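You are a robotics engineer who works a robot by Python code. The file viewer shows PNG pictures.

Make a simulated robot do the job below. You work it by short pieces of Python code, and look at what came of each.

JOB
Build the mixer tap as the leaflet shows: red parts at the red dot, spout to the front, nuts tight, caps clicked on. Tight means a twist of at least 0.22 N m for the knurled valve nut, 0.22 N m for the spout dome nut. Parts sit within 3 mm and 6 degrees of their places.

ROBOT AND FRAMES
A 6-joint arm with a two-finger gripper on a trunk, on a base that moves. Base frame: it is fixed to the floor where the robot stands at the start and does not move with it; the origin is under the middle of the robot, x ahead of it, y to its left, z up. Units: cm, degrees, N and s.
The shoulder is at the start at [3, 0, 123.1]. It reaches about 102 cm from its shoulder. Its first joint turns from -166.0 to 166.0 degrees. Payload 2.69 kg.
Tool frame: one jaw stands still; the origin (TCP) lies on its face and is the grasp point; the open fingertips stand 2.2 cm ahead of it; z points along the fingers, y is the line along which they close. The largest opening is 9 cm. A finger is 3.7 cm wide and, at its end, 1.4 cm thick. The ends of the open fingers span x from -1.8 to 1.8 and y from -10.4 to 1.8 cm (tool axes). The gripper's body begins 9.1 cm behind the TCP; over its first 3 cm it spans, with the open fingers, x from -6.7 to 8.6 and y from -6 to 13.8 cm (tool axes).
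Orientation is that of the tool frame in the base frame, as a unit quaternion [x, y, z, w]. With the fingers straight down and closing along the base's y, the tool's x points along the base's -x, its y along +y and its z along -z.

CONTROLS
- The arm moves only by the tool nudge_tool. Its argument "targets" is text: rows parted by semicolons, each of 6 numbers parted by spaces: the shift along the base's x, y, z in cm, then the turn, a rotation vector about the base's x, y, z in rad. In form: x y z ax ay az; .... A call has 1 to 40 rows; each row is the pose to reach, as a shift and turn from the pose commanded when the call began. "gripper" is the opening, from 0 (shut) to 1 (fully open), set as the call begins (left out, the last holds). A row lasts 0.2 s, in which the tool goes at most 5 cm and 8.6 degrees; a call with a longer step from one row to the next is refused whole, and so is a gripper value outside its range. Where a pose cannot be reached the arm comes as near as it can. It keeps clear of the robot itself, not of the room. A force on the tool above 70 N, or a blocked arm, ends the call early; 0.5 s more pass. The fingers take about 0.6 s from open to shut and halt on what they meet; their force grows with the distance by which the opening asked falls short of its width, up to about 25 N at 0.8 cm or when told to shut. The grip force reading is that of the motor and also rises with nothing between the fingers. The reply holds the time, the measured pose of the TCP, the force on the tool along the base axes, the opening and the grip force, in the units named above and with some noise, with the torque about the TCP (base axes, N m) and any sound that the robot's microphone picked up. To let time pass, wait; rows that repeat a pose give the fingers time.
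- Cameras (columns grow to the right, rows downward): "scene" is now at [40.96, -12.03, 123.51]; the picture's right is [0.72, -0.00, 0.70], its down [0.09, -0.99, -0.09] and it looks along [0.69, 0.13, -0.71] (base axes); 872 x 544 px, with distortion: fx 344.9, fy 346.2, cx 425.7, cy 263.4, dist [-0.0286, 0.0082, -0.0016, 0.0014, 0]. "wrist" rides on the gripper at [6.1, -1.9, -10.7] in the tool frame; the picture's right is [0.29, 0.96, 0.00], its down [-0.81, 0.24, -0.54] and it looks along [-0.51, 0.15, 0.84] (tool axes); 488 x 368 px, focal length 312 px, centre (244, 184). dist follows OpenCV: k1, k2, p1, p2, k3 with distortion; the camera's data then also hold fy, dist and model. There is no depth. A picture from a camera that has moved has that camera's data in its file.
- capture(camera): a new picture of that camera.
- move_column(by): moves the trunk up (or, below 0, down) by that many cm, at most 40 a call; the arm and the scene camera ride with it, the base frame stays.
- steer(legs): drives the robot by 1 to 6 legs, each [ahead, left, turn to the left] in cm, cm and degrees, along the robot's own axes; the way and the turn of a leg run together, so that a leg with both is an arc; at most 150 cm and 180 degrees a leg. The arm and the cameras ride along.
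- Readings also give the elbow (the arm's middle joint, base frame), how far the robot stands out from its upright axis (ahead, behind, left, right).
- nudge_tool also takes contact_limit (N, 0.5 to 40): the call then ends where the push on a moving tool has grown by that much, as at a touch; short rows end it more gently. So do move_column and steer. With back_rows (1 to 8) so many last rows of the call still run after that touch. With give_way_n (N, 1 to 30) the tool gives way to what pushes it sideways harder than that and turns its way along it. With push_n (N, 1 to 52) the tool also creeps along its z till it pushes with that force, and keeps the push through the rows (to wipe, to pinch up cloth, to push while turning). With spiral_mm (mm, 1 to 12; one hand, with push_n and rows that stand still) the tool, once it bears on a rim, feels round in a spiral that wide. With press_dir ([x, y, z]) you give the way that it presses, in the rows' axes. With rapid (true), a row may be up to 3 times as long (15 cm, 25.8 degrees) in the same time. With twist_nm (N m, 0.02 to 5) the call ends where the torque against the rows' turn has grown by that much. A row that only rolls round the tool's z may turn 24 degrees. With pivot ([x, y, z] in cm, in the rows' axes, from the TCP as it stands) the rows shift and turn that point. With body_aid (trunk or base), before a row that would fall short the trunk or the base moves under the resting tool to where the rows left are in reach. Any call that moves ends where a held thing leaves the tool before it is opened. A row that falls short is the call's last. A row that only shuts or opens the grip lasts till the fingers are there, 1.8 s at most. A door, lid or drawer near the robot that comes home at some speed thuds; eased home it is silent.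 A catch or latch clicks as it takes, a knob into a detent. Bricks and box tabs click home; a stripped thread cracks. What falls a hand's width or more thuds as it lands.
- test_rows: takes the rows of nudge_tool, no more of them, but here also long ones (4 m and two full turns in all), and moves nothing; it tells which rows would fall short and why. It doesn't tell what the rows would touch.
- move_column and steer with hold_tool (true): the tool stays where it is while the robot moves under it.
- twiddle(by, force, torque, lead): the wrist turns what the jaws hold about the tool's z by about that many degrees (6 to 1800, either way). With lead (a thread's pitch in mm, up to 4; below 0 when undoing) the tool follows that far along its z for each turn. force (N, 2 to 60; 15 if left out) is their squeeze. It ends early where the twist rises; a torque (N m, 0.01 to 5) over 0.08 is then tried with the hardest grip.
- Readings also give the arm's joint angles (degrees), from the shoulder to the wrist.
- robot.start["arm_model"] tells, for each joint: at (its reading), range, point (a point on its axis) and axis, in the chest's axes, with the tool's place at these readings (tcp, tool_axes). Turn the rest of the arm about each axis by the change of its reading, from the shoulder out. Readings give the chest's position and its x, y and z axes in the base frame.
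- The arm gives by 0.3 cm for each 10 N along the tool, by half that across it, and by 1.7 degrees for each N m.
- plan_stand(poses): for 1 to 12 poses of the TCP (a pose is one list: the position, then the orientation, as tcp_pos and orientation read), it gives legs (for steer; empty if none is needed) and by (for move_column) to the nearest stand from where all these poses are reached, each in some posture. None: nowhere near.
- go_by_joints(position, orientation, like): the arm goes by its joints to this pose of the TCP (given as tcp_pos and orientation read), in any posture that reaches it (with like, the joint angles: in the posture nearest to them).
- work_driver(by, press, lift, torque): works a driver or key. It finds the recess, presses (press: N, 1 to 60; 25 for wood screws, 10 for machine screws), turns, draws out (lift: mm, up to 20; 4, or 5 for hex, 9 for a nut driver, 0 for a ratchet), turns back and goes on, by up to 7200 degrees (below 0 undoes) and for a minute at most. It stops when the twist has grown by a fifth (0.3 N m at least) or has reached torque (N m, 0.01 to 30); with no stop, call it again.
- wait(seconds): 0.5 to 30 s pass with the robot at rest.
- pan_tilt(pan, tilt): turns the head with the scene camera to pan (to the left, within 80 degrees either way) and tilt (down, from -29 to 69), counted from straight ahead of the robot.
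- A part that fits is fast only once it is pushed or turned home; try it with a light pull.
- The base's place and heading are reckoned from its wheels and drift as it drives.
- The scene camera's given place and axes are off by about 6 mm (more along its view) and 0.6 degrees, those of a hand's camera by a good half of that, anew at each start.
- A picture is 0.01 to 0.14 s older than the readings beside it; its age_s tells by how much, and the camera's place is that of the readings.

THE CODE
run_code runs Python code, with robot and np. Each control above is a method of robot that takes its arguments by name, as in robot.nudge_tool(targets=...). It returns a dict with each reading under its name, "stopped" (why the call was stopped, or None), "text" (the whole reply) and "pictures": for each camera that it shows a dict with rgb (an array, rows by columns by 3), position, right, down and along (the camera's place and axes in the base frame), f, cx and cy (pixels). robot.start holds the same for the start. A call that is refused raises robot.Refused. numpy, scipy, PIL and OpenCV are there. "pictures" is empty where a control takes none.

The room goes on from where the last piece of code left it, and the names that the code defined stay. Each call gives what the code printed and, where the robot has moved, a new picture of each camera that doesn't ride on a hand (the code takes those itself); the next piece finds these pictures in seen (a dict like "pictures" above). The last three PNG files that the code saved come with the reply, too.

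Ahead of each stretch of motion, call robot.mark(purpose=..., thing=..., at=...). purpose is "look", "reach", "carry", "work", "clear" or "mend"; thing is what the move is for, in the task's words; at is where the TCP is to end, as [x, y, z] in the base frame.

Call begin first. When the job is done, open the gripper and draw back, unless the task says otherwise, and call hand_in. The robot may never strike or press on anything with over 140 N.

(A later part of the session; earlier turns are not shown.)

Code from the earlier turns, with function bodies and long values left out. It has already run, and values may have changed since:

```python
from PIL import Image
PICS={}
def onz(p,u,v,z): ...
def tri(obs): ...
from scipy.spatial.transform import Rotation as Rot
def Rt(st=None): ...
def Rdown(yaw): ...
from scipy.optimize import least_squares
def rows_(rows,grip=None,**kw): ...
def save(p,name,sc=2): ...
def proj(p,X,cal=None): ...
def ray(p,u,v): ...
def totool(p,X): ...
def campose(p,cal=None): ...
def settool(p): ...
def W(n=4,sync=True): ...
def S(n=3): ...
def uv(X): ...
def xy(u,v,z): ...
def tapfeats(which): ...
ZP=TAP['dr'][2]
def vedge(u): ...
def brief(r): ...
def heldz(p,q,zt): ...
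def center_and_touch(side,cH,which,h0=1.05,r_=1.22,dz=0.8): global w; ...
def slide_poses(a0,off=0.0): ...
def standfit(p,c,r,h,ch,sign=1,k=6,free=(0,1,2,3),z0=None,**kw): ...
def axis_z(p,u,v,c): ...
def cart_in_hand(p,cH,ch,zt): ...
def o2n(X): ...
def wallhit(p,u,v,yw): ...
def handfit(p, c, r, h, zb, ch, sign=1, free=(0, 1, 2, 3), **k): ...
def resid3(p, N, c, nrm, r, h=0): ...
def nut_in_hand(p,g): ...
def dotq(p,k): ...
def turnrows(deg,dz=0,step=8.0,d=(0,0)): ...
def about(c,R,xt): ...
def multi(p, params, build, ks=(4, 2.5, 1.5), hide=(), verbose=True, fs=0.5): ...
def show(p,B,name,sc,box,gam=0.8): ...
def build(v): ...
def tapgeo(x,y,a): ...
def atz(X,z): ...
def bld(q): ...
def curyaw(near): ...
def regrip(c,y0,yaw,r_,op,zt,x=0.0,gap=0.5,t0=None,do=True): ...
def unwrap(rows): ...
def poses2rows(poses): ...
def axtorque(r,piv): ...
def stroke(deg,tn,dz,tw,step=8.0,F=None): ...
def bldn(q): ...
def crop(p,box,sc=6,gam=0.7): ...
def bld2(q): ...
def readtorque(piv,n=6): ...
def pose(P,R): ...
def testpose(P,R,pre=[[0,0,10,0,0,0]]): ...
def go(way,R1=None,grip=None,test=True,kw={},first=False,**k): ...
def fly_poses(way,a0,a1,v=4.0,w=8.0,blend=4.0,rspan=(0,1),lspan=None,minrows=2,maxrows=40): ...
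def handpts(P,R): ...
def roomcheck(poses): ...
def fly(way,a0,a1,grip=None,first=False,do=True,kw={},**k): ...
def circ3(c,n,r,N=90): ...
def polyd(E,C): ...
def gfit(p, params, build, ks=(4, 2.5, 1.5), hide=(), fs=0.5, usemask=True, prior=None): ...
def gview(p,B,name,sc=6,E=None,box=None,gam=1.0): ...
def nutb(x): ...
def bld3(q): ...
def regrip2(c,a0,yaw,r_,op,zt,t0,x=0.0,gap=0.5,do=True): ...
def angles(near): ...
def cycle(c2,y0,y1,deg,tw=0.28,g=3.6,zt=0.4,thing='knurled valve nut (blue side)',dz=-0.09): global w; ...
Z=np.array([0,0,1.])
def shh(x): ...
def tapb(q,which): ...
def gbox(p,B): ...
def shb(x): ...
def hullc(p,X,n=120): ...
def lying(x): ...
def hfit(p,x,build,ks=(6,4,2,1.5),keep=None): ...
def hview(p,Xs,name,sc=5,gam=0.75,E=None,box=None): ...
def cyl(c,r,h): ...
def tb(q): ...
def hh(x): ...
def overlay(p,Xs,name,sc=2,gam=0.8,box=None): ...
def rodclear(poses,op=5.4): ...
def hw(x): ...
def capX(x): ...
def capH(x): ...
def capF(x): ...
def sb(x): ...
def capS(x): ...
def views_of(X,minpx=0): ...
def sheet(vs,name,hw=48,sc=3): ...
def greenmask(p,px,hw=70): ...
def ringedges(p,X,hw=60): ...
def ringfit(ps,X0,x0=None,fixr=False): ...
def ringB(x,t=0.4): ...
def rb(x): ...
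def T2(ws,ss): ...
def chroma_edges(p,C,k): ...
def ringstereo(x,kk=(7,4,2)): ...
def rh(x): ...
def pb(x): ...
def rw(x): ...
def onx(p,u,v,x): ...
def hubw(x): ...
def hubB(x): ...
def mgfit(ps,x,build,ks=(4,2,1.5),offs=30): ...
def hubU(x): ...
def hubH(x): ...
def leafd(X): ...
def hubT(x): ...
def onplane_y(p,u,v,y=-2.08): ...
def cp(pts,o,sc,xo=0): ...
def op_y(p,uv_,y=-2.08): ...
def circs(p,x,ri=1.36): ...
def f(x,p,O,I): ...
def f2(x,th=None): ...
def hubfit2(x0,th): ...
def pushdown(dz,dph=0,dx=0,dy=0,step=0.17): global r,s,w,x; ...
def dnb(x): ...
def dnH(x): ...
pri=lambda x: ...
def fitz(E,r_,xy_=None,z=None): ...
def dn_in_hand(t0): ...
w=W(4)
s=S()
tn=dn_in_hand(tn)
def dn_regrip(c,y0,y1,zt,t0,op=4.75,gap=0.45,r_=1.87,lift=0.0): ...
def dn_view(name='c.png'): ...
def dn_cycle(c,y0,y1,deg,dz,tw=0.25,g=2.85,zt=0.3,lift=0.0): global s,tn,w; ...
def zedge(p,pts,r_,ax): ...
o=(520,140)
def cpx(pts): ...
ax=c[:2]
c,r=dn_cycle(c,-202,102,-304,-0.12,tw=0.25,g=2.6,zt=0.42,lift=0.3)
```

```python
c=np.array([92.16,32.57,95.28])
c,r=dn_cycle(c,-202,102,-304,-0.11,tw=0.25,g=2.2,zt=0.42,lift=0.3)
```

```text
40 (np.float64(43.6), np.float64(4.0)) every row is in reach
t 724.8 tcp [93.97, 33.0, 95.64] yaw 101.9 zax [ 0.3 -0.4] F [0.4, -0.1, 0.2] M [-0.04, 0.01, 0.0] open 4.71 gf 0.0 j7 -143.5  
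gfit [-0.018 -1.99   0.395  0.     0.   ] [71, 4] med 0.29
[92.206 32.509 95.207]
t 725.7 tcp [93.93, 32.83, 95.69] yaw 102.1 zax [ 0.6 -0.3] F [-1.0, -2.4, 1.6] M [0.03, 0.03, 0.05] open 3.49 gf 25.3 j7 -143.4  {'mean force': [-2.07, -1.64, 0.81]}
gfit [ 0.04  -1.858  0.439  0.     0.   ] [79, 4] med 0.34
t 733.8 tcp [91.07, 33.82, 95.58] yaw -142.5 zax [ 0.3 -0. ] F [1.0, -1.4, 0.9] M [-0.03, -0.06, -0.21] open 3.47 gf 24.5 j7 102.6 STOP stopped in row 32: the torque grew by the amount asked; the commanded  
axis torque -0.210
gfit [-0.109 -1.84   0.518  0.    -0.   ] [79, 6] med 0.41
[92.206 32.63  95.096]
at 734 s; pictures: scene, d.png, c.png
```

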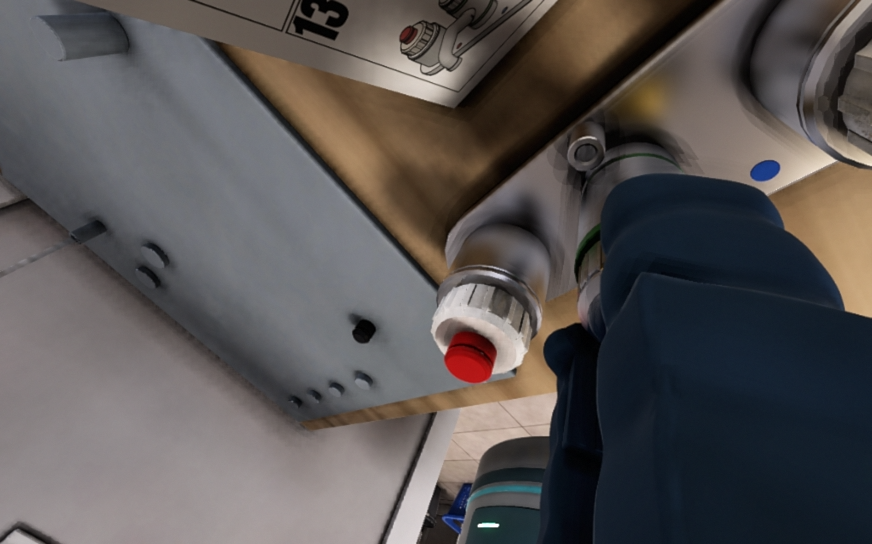

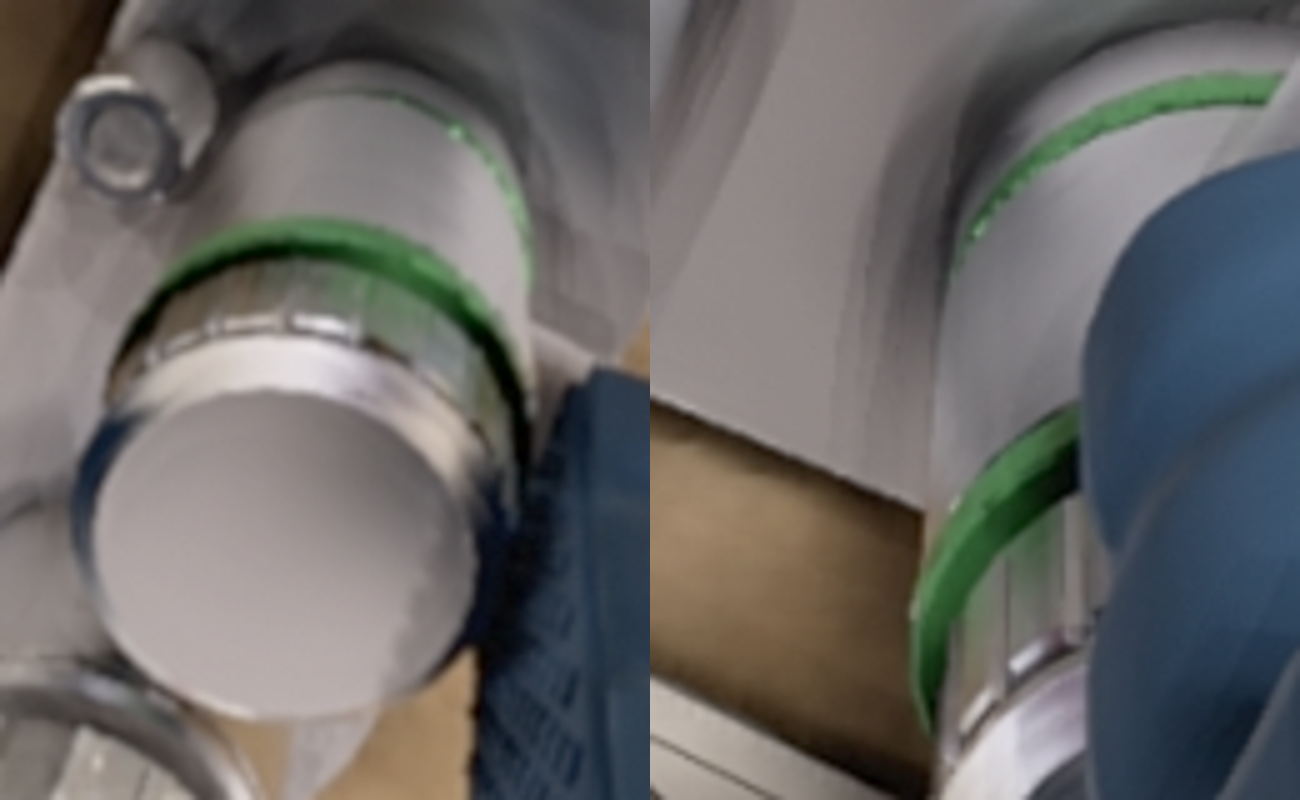

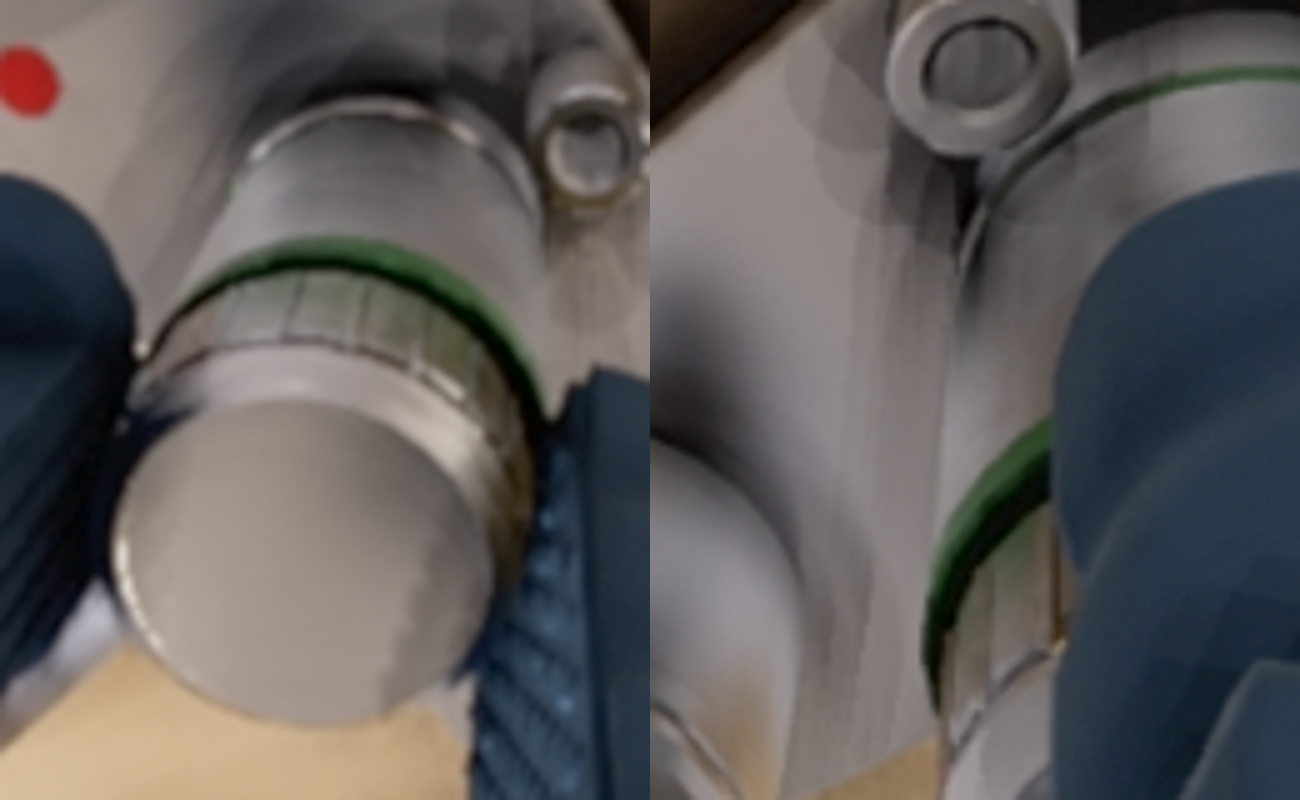

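```python
def load(deg,n=3):
    piv=Rt().apply([tn[0],tn[1],0]); rows=[[0,0,0,0,0,np.radians(deg)*(i+1)/n] for i in range(n)]; rows+=[rows[-1]]*2
    r=rows_(rows,pivot=[float(v) for v in piv]); print('axis torque %.3f'%axtorque(r,piv)); return r
w0_=w
r=load(-1.9)
w=W(3); s=S(); tn=dn_in_hand(tn)
Image.fromarray(np.concatenate([crop(w0_,(140,50,270,210),5,0.7),crop(w,(140,50,270,210),5,0.7)],1)).save('c.png')
```

```text
t 734.8 tcp [91.08, 33.83, 95.58] yaw -143.0 zax [0.4 0. ] F [0.9, -1.2, 2.0] M [0.03, -0.04, 0.25] open 3.47 gf 25.0 j7 103.1  {'mean force': [1.39, -1.0, 0.95]}
axis torque 0.243
gfit [-0.096 -1.834  0.474  0.    -0.   ] [75, 4] med 0.34
at 735 s; pictures: scene, c.png
```

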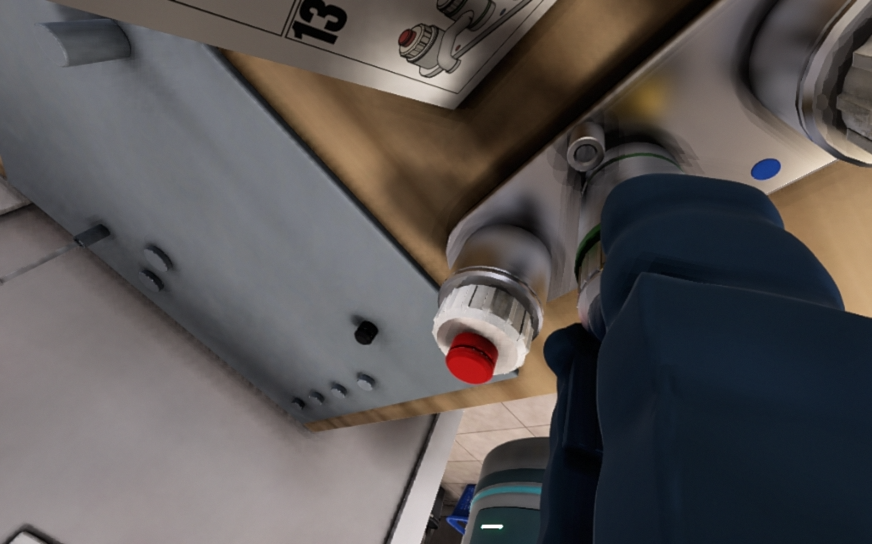

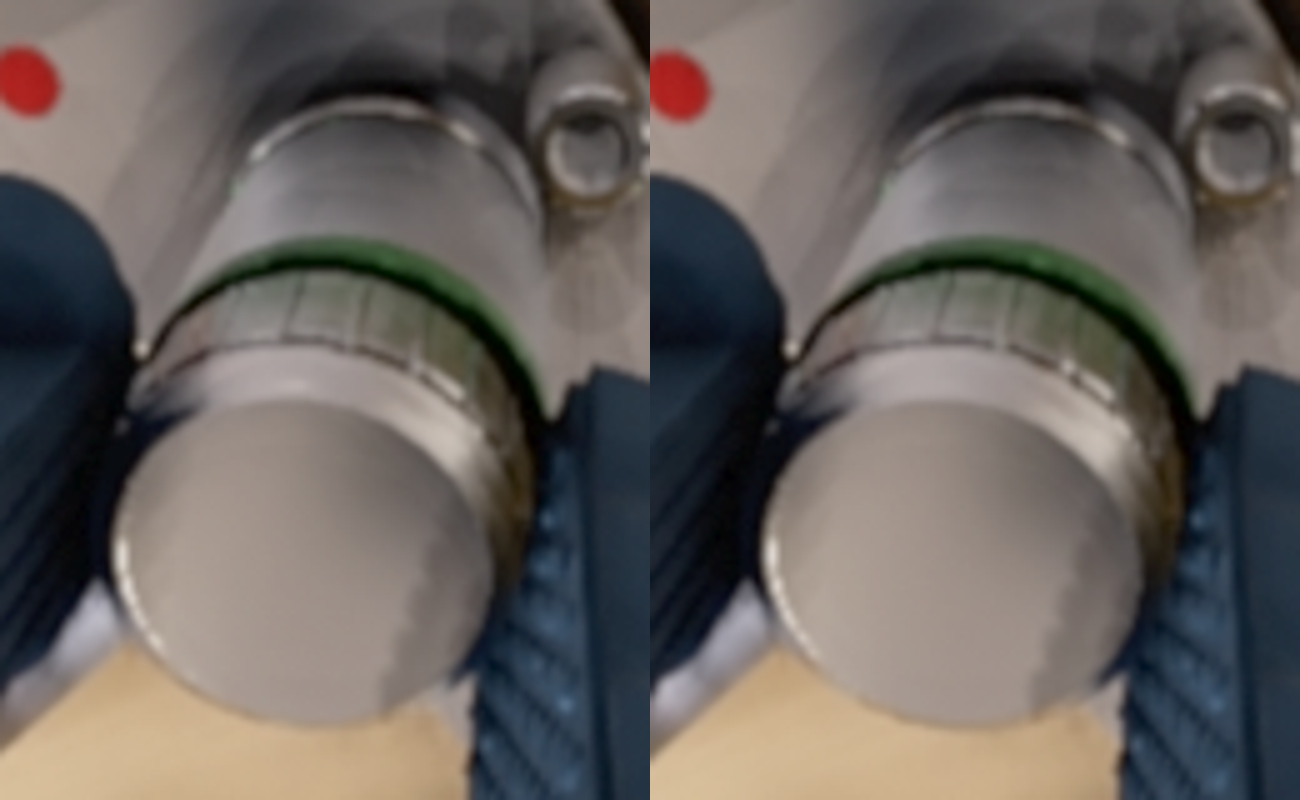

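```python
r=load(-0.45,n=1)
w=W(3); s=S(); tn=dn_in_hand(tn)
Image.fromarray(np.concatenate([crop(w0_,(140,50,270,210),5,0.7),crop(w,(140,50,270,210),5,0.7)],1)).save('c.png')
```

```text
t 735.5 tcp [91.09, 33.83, 95.58] yaw -143.7 zax [0.2 0.1] F [1.7, -0.4, 0.8] M [-0.11, -0.06, 0.23] open 3.47 gf 25.1 j7 103.8  {'mean force': [1.36, -1.09, 0.13]}
axis torque 0.224
gfit [-0.108 -1.83   0.476  0.    -0.   ] [77, 5] med 0.35
at 736 s; pictures: scene, c.png
```

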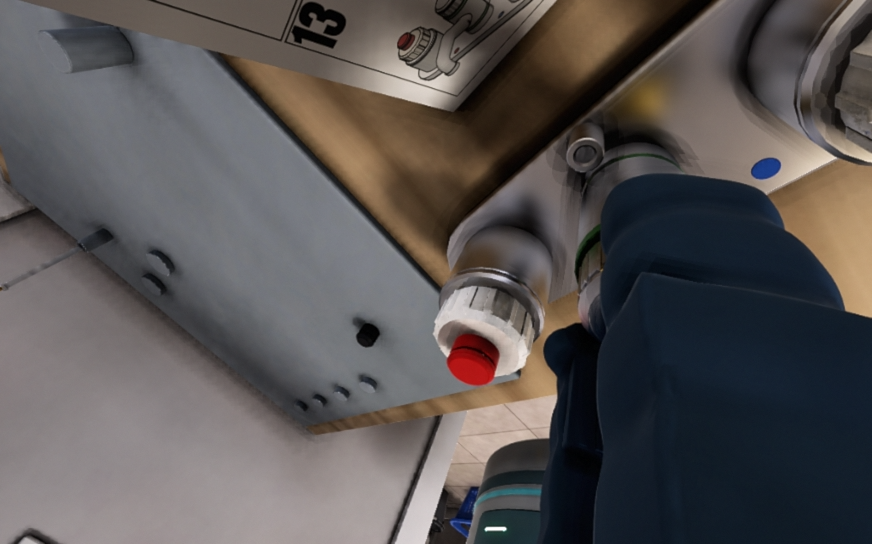

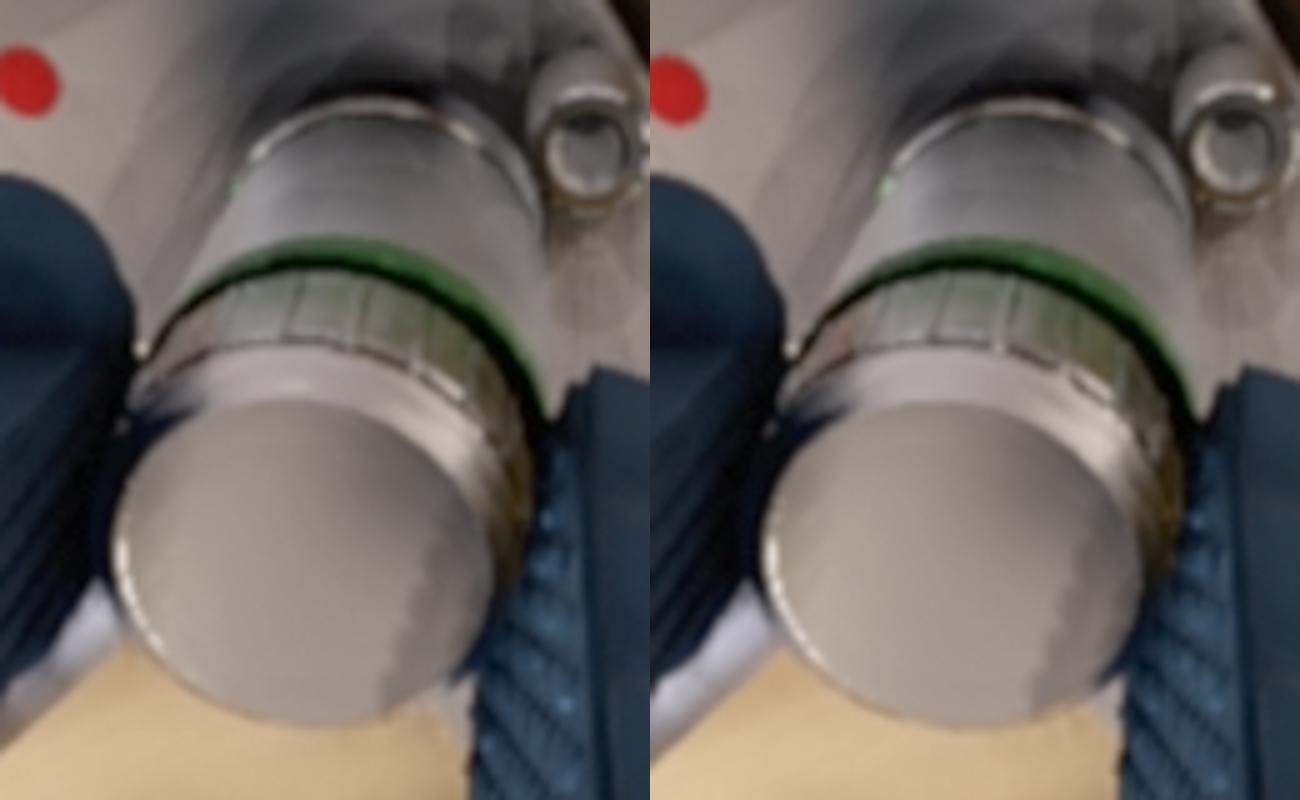

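```python
def dots(p):
    rgb=p['rgb'].astype(float); out=[]
    for X,ch in ((np.array([94.67,28.68,ZP]),0),(np.array([95.0,36.54,ZP]),2)):
        q=proj(p,X[None])[0]
        if not(8<q[0]<rgb.shape[1]-8 and 8<q[1]<rgb.shape[0]-8): out.append(None); continue
        x0,y0=int(max(q[0]-22,0)),int(max(q[1]-22,0)); a=rgb[y0:y0+45,x0:x0+45]; m=a[...,ch]>1.6*np.delete(a,ch,2).max(2)+10
        if m.sum()<10: out.append(None); continue
        yy,xx=np.nonzero(m); out.append(onz(p,xx.mean()+x0,yy.mean()+y0,ZP)[:2].round(2))
    return out
print(dots(w0_),dots(w))
r=load(-5,n=5)
w=W(3); s=S(); tn=dn_in_hand(tn); print(dots(w))
Image.fromarray(np.concatenate([crop(w0_,(120,50,270,210),5,0.7),crop(w,(120,50,270,210),5,0.7)],1)).save('c.png')
```

```text
[array([94.45, 28.49]), None] [array([94.56, 28.43]), None]
t 737.0 tcp [91.1, 34.05, 95.62] yaw -148.9 zax [ 0.4 -0. ] F [-0.8, -3.9, 1.1] M [0.0, 0.05, 0.32] open 3.47 gf 25.0 j7 108.5  {'mean force': [-0.54, -3.29, 0.49]}
axis torque 0.366
gfit [-0.147 -1.834  0.523  0.    -0.   ] [73, 3] med 0.39
[array([94.48, 28.47]), None]
at 737 s; pictures: scene, c.png
```

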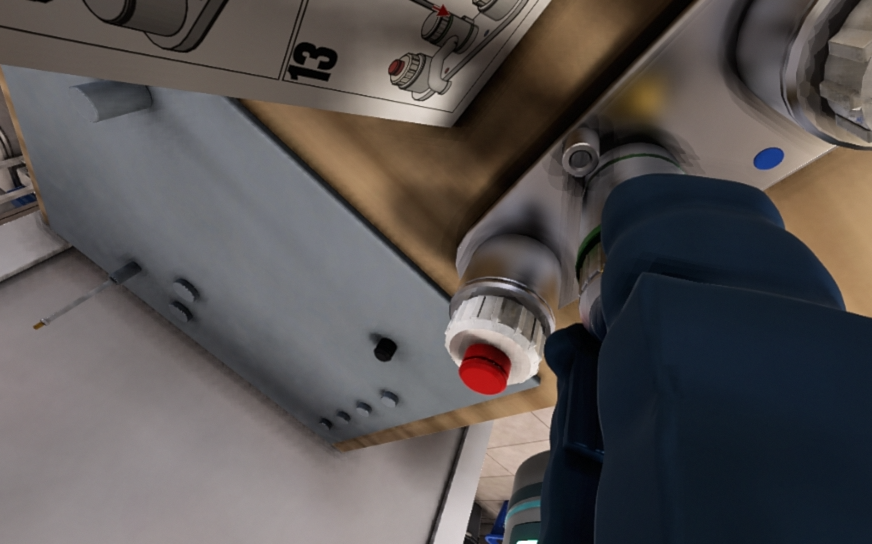

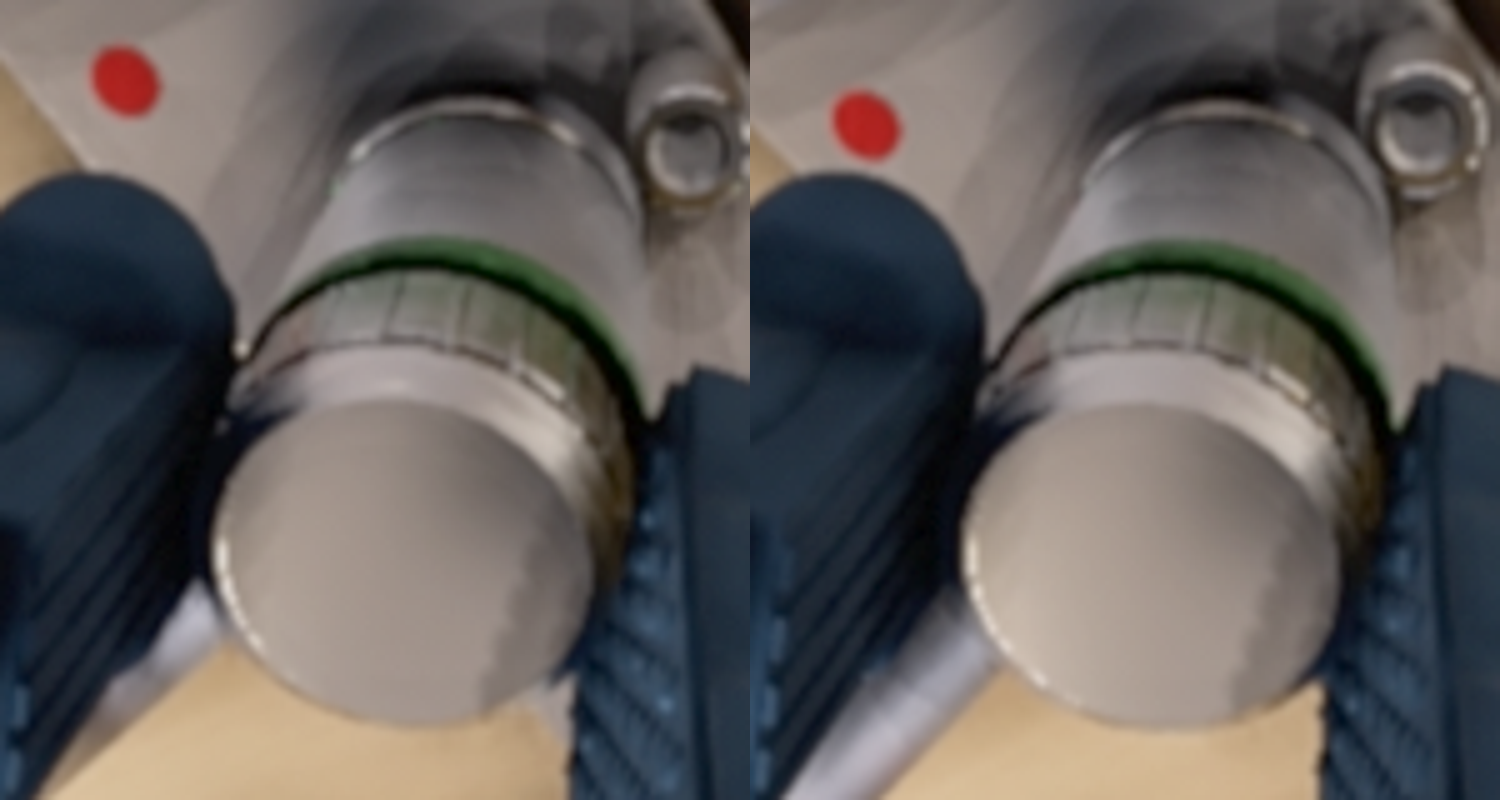

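```python
RT0=xy(59.8,-3.2,96.9); RB0=xy(59.8,-3.2,85.8)
ims=[]
for k in ('rodw','rods','sp_free_s'):
    p=PICS[k]; q=proj(p,np.array([RT0,RB0])); print(k,q.round(),np.round(p['tcp'],1))
save(PICS['rodw'],'c.png',2); save(PICS['rods'],'d.png',2)
```

```text
rodw [[177.  11.]
 [217.  -3.]] [ 63.8 -14.8  93.6]
rods [[409. 390.]
 [501. 201.]] [ 63.8 -14.8  93.6]
sp_free_s [[-43. 199.]
 [178. 129.]] [60.8 17.2 93.9]
at 737 s; pictures: c.png, d.png
```

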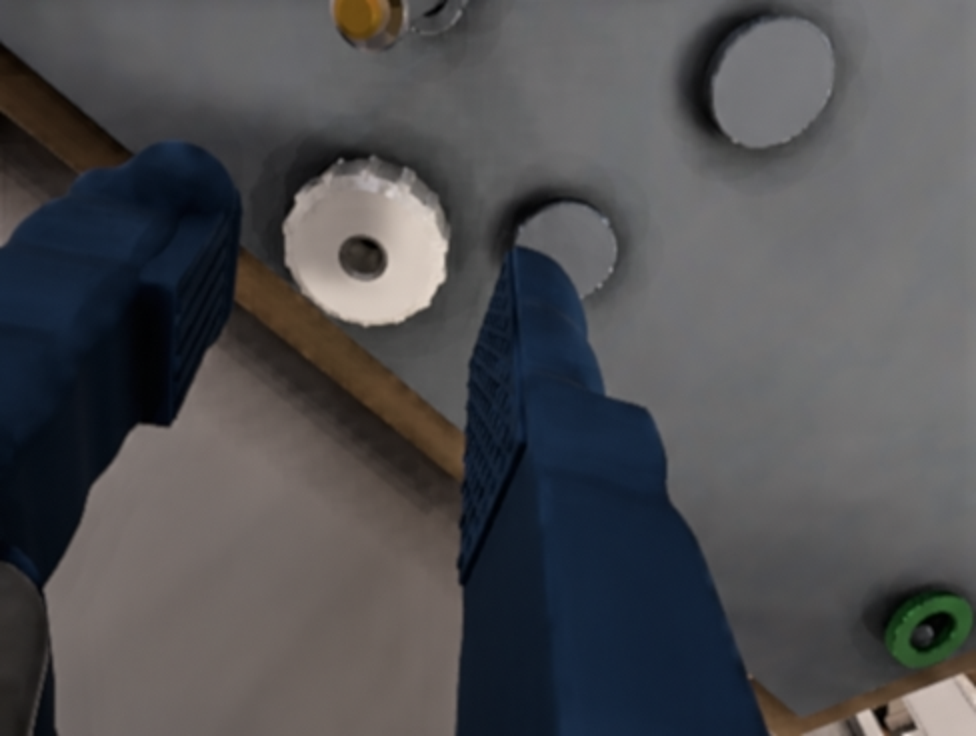

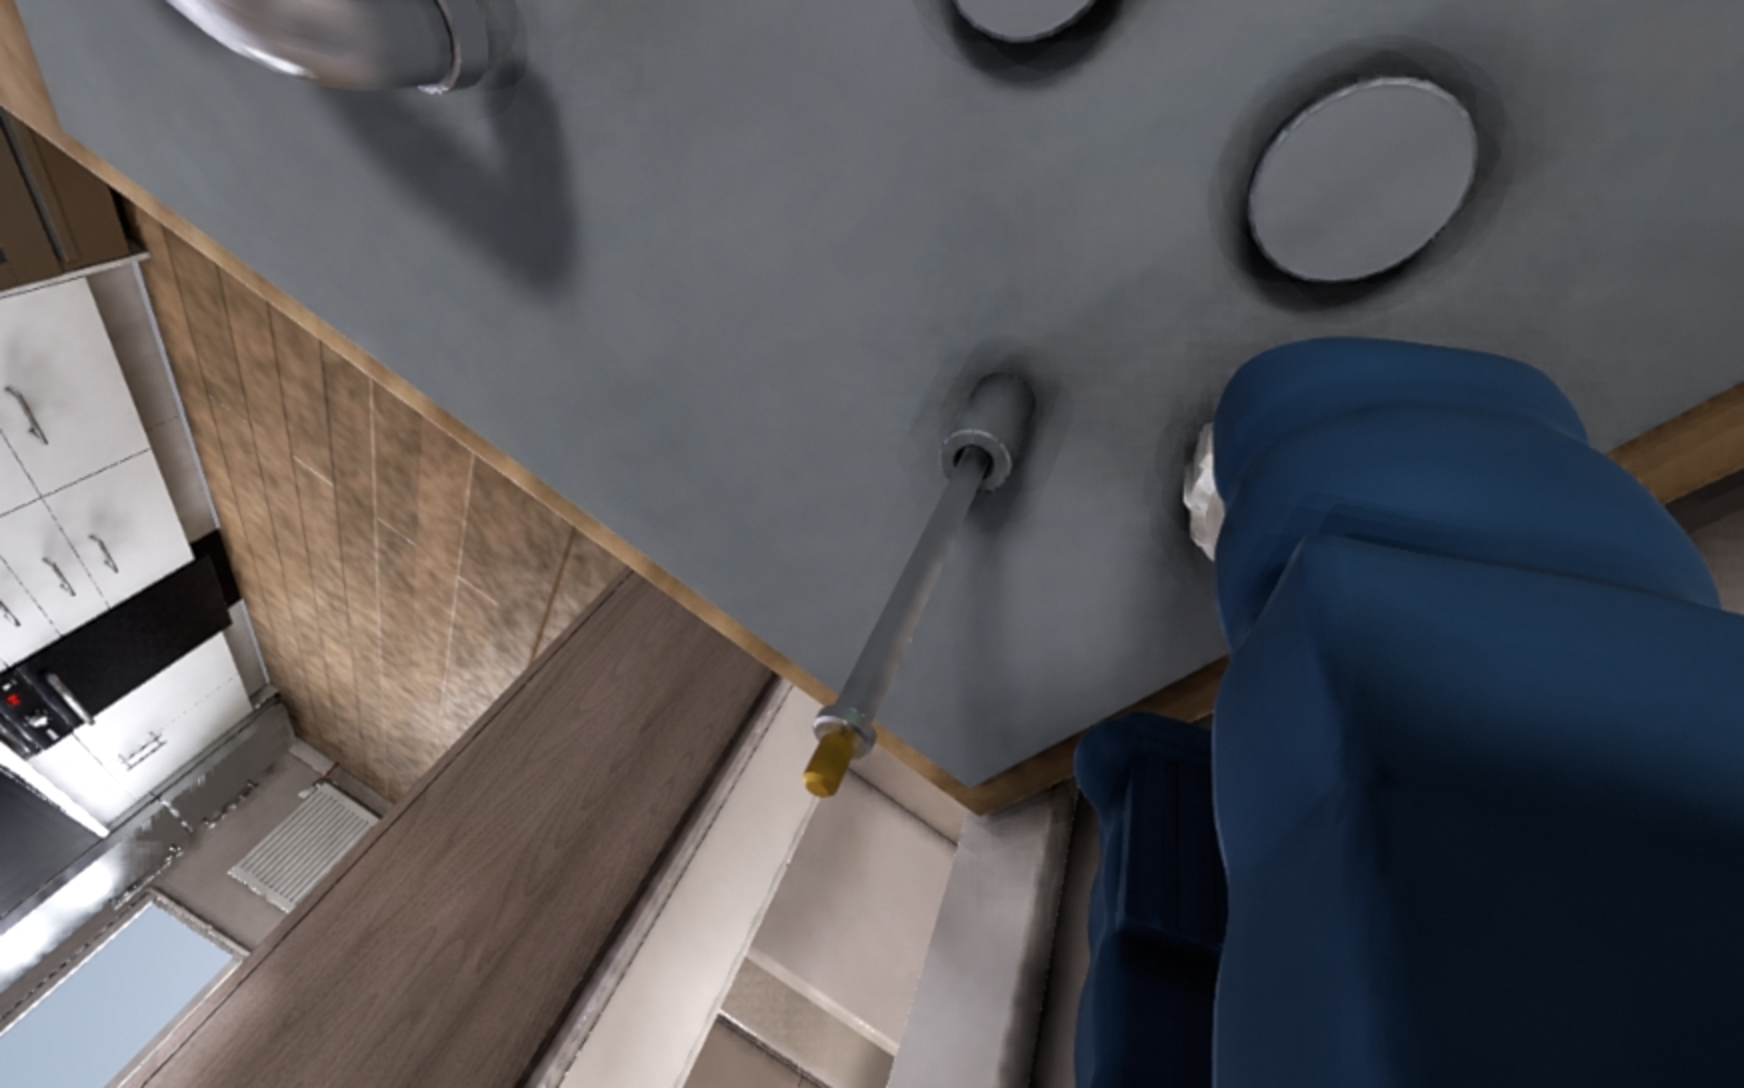

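```python
P=np.array(w['tcp']); d=Rt().apply([0,0.3,0])
robot.mark(purpose='clear',thing='spout dome nut',at=[float(P[0]+d[0]),float(P[1]+d[1]),98.3])
r=rows_([[d[0]*0.3,d[1]*0.3,0,0,0,0.01],[d[0],d[1],0.1,0,0,0.015],[d[0],d[1],0.9,0,0,0.015],[d[0],d[1],2.0,0,0,0.015],[d[0],d[1],2.8,0,0,0.015]],grip=4.7)
w=W(4); s=S(4); PICS['dn_done_w']=w; PICS['dn_done_s']=s; print(dots(w)); save(w,'c.png',2)
R=Rdown(-150); Pe=about(RT0,R,[1.0,-1.1,3.8]); P=np.array(w['tcp']); print(uv(Pe))
robot.mark(purpose='reach',thing='rod',at=[float(v) for v in about(RT0,R,[0,-0.5,-0.7])])
r=fly([xy(83,34,101.0),atz(Pe,101.5),Pe],(curyaw(-149),0,0),(-150,0,0),grip=2.3,v=4.2,blend=4.0)
w=W(5); s=S(5); save(w,'d.png',2); save(s,'e.png',2)
```

```text
t 738.4 tcp [91.06, 34.28, 98.29] yaw -148.3 zax [ 0.3 -0. ] F [0.2, -0.8, 0.2] M [-0.04, 0.0, -0.03] open 4.7 gf 0.0 j7 107.7  
[array([94.36, 28.57]), None]
[ 59.926  -1.719 100.7  ]
17 rows; wall, leaflet (np.float64(5.1), np.float64(4.0)) 
t 742.9 tcp [59.3, -9.48, 100.69] yaw -150.3 zax [0.  0.4] F [0.0, -0.6, 0.4] M [0.01, 0.01, -0.01] open 2.34 gf 0.1 j7 159.5
at 743 s; pictures: scene, c.png, d.png, e.png
```

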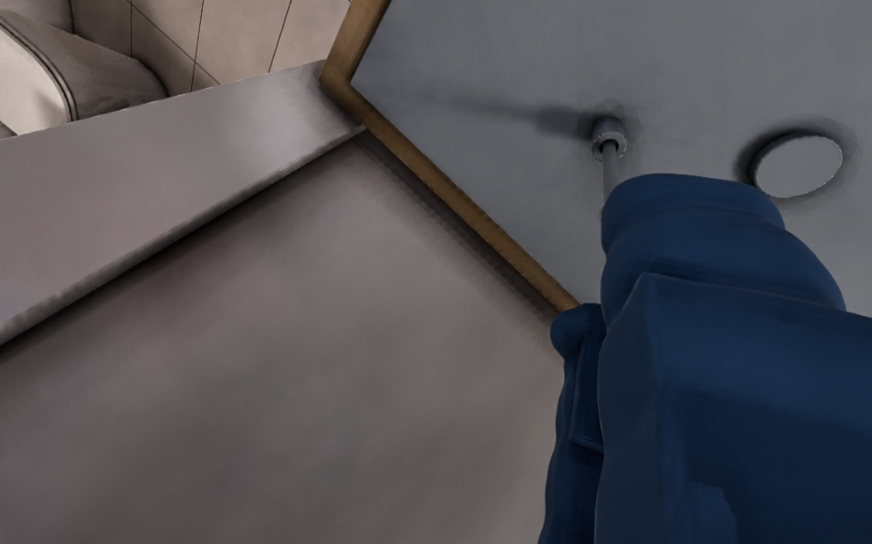

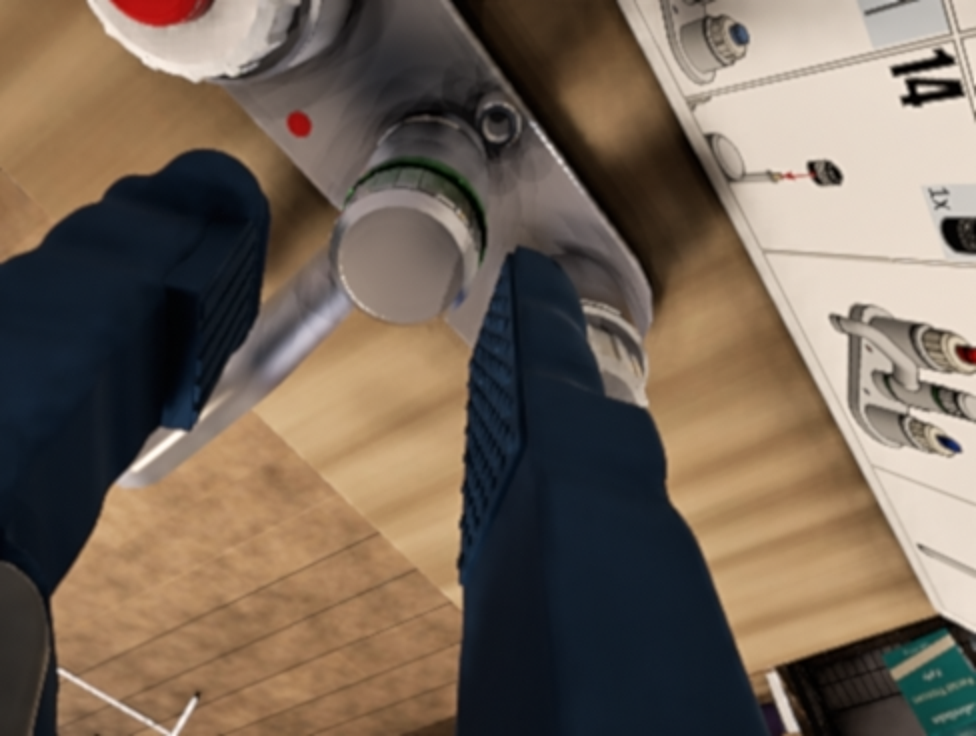

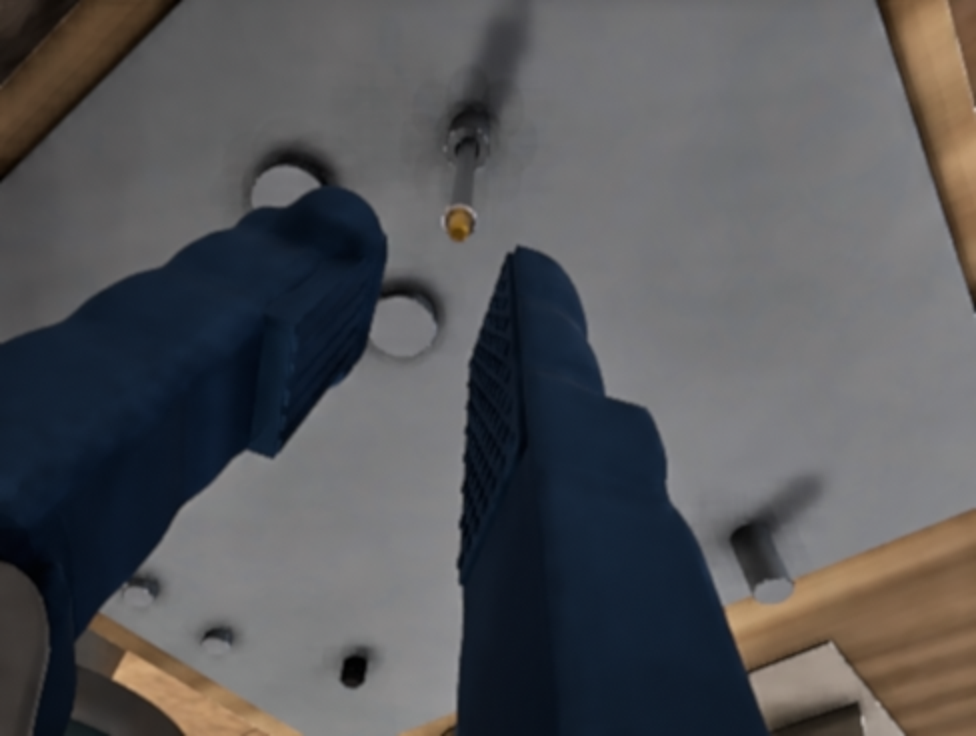

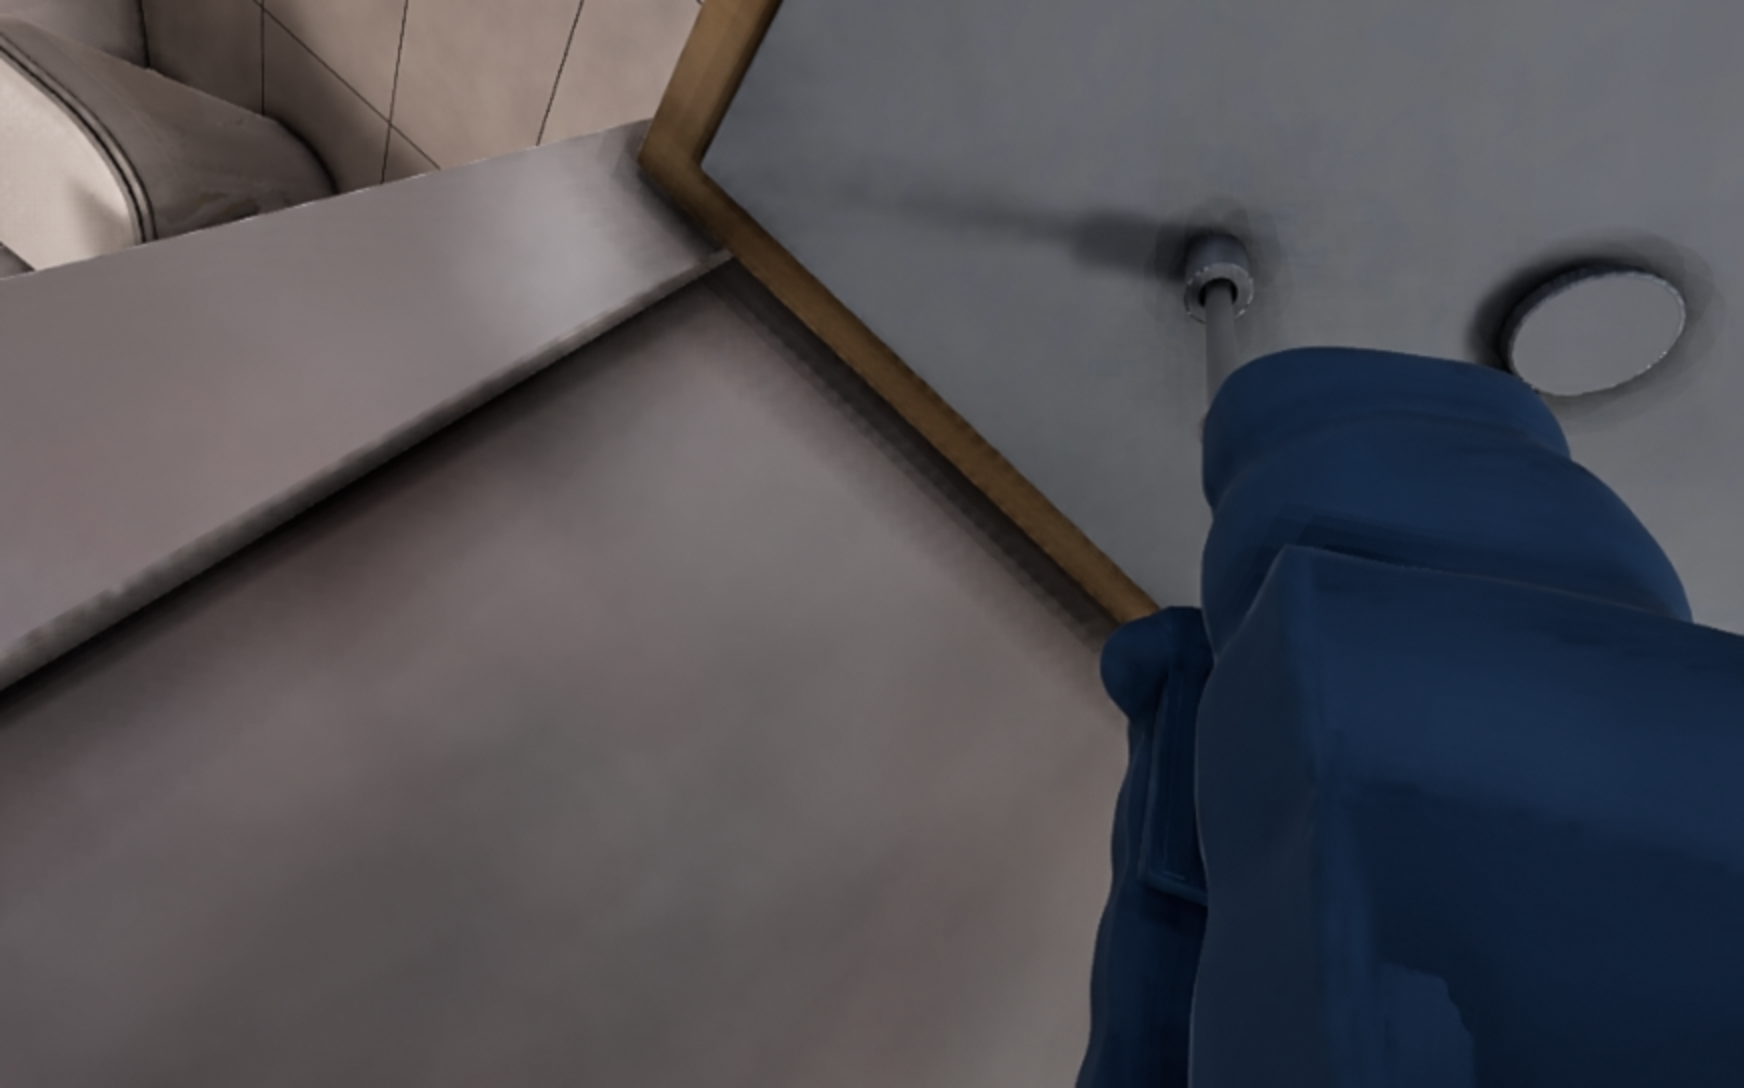

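```python
PICS['rod2w']=w; PICS['rod2s']=s
rw,rs=PICS['rodw'],PICS['rods']
Image.fromarray(np.concatenate([crop(w,(210,45,255,130),10,0.7),crop(rs,(395,330,440,415),10,0.7),crop(s,(588,105,633,190),10,0.7)],1)).save('c.png')
```

```text
at 743 s; pictures: c.png
```

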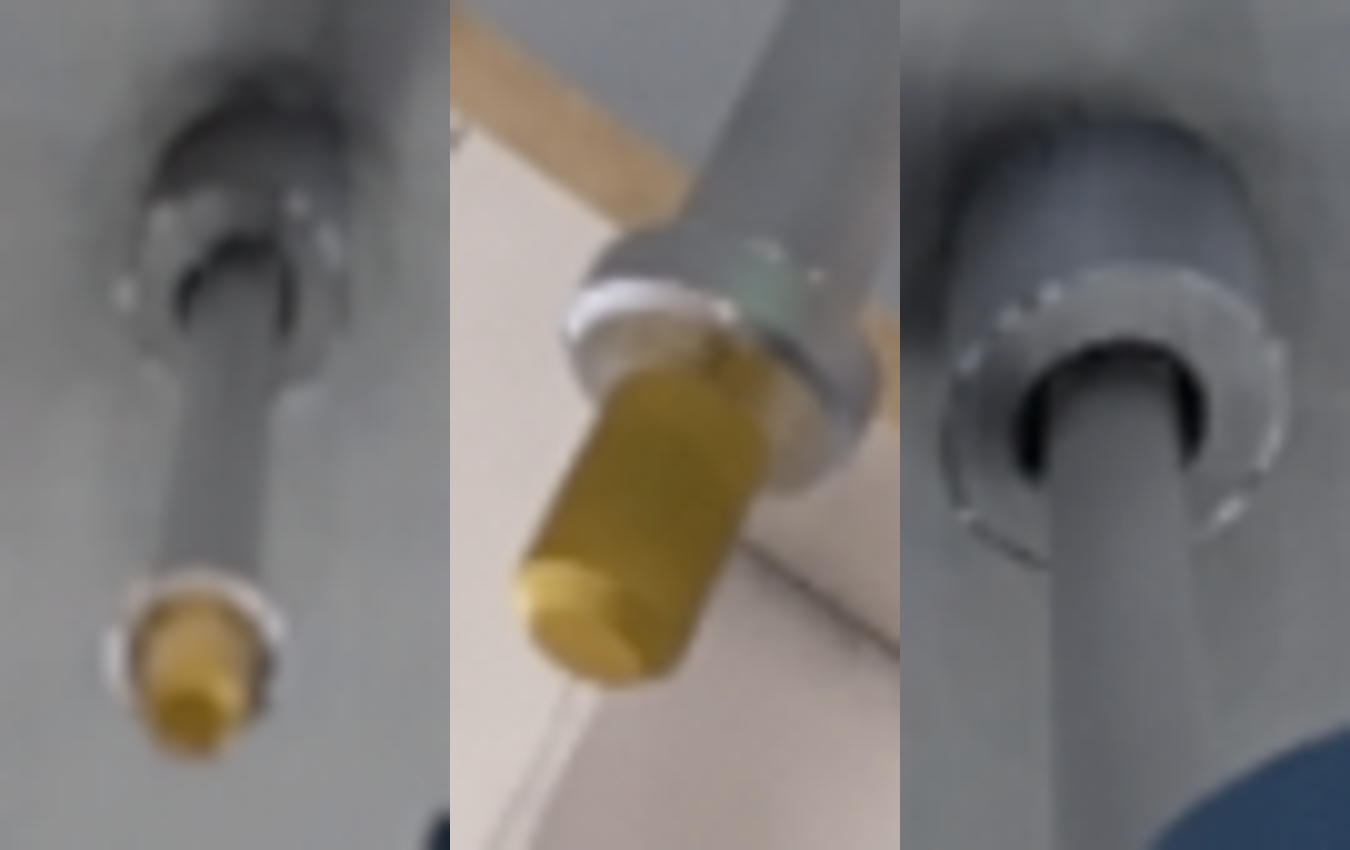

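```python
a=lambda x_,y_: cp([[x_,y_]],(210,45),10)[0]; b=lambda x_,y_: cp([[x_,y_]],(395,330),10,450)[0]; c_=lambda x_,y_: cp([[x_,y_]],(588,105),10,900)[0]
tip,e=tri([(w,*a(188,724)),(rs,*b(588,648))]); print('tip',tip,uv(tip),e)
col,e=tri([(w,*a(194,652)),(rs,*b(708,390))]); print('collar top',col,e)
hol,e=tri([(w,*a(234,296)),(s,*c_(1112,418)),(rs,976/2,459/2)]); print('holder',hol,e)
for nm,X,px in [('tip',tip,208),('collar',col,325),('shaft',col-[0,0,0.6],195)]:
    o_,M_=campose(rs); dist=(X-o_)@np.array(rs['along']); print(nm,'dia',px/10*dist/345)
print(totool(w,tip),totool(w,col),totool(w,hol))
```

```text
tip [ 59.023 -10.869  97.094] [59.931 -3.177 97.094] [0.018861689084365578, 0.018861689084370345]
collar top [ 58.982 -10.886  96.237] [0.005766420144701268, 0.0057664201447001]
holder [ 58.966 -10.937  88.731] [0.08722411966685978, 0.14252431803140966, 0.06272692609397636]
tip dia 0.5298898499129342
collar dia 0.889259602829847
shaft dia 0.5582139356109513
[ 1.02  -1.095  3.674] [ 1.066 -1.093  4.532] [ 1.127 -1.162 12.037]
at 743 s; pictures: none, as the robot has not moved
```

```python
Rm=Rt(); t=totool(w,col)
def dtool(v): return list(Rm.apply(v))
D=np.array([t[0],t[1],t[2]-0.3])
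rows=[dtool([D[0]*fx,0,D[2]*fz]) for fx,fz in [(0.3,0.1),(0.75,0.3),(1,0.55),(1,0.8),(1,0.95)]]+[dtool([D[0],(D[1]+0.55)*f_,D[2]]) for f_ in (0.5,1)]
r=rows_(rows)
w=W(4); s=S(); Image.fromarray(crop(w,(150,80,290,230),5,0.7)).save('c.png'); print(totool(w,col))
```

```text
t 744.7 tcp [58.75, -10.4, 96.57] yaw -150.3 zax [0.  0.4] F [-0.7, 0.5, -0.7] M [0.03, -0.02, -0.01] open 2.34 gf 0.1 j7 160.2  
[-0.15  -0.699  0.275]
at 745 s; pictures: scene, c.png
```

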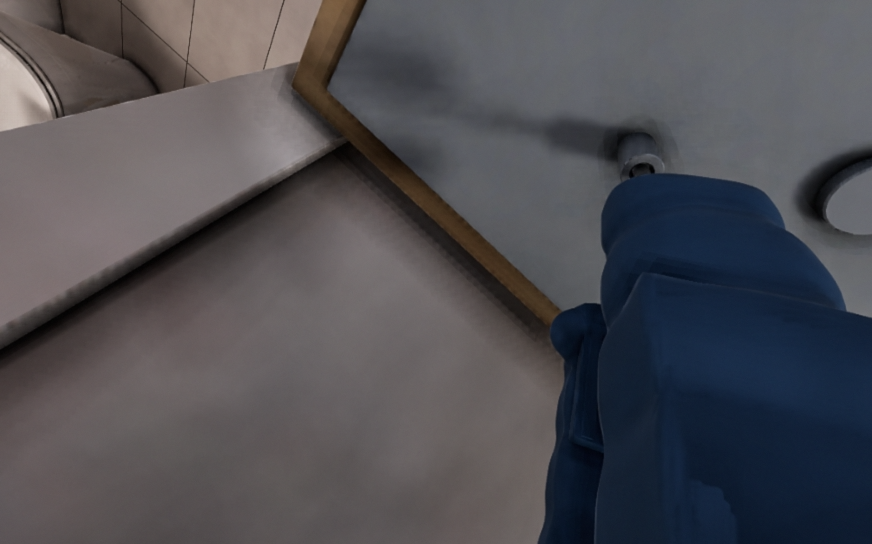

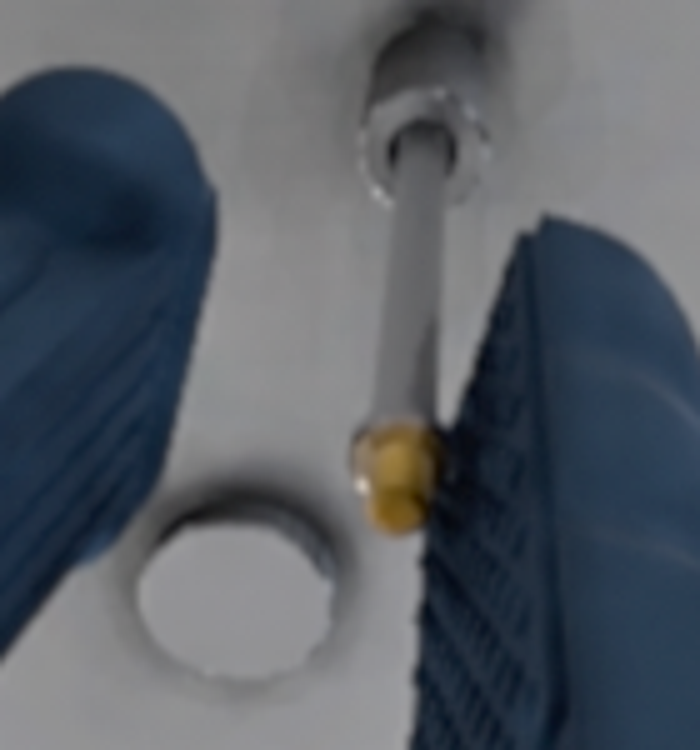

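```python
def ontool_z(p,px,z):
    o,d=ray(p,*px); o=totool(p,o); d=Rot.from_quat(p['quat']).inv().apply(d); return o+d*(z-o[2])/d[2]
t=ontool_z(w,cp([[401,462]],(150,80),5)[0],0.3); print(t)
dy=np.clip(t[1]+0.45,-0.3,0)
r=rows_([dtool([0,dy,0])]*3,grip=0.1)
robot.mark(purpose='carry',thing='rod',at=[88.9,33.2,97.4])
r=rows_([[0,0,z] for z in (0.3,1.0,2.0,3.0,3.8,4.2)],contact_limit=8)
w=W(5); s=S(5); Image.fromarray(np.concatenate([crop(w,(170,60,290,220),5,0.7),crop(s,(570,80,690,240),5,0.7)],1)).save('c.png')
```

```text
[ 0.024 -0.599  0.3  ]
t 745.5 tcp [58.83, -10.61, 96.45] yaw -150.2 zax [-0.1  0.3] F [-0.2, 0.4, 0.9] M [0.0, 0.02, 0.0] open 0.7 gf 24.7 j7 160.4  {'mean force': [0.18, 0.29, 0.07]}
t 747.7 tcp [58.89, -10.79, 100.73] yaw -150.3 zax [0.2 0.3] F [0.4, 0.0, 0.5] M [-0.01, 0.0, -0.03] open 0.7 gf 25.3 j7 160.3
at 748 s; pictures: scene, c.png
```

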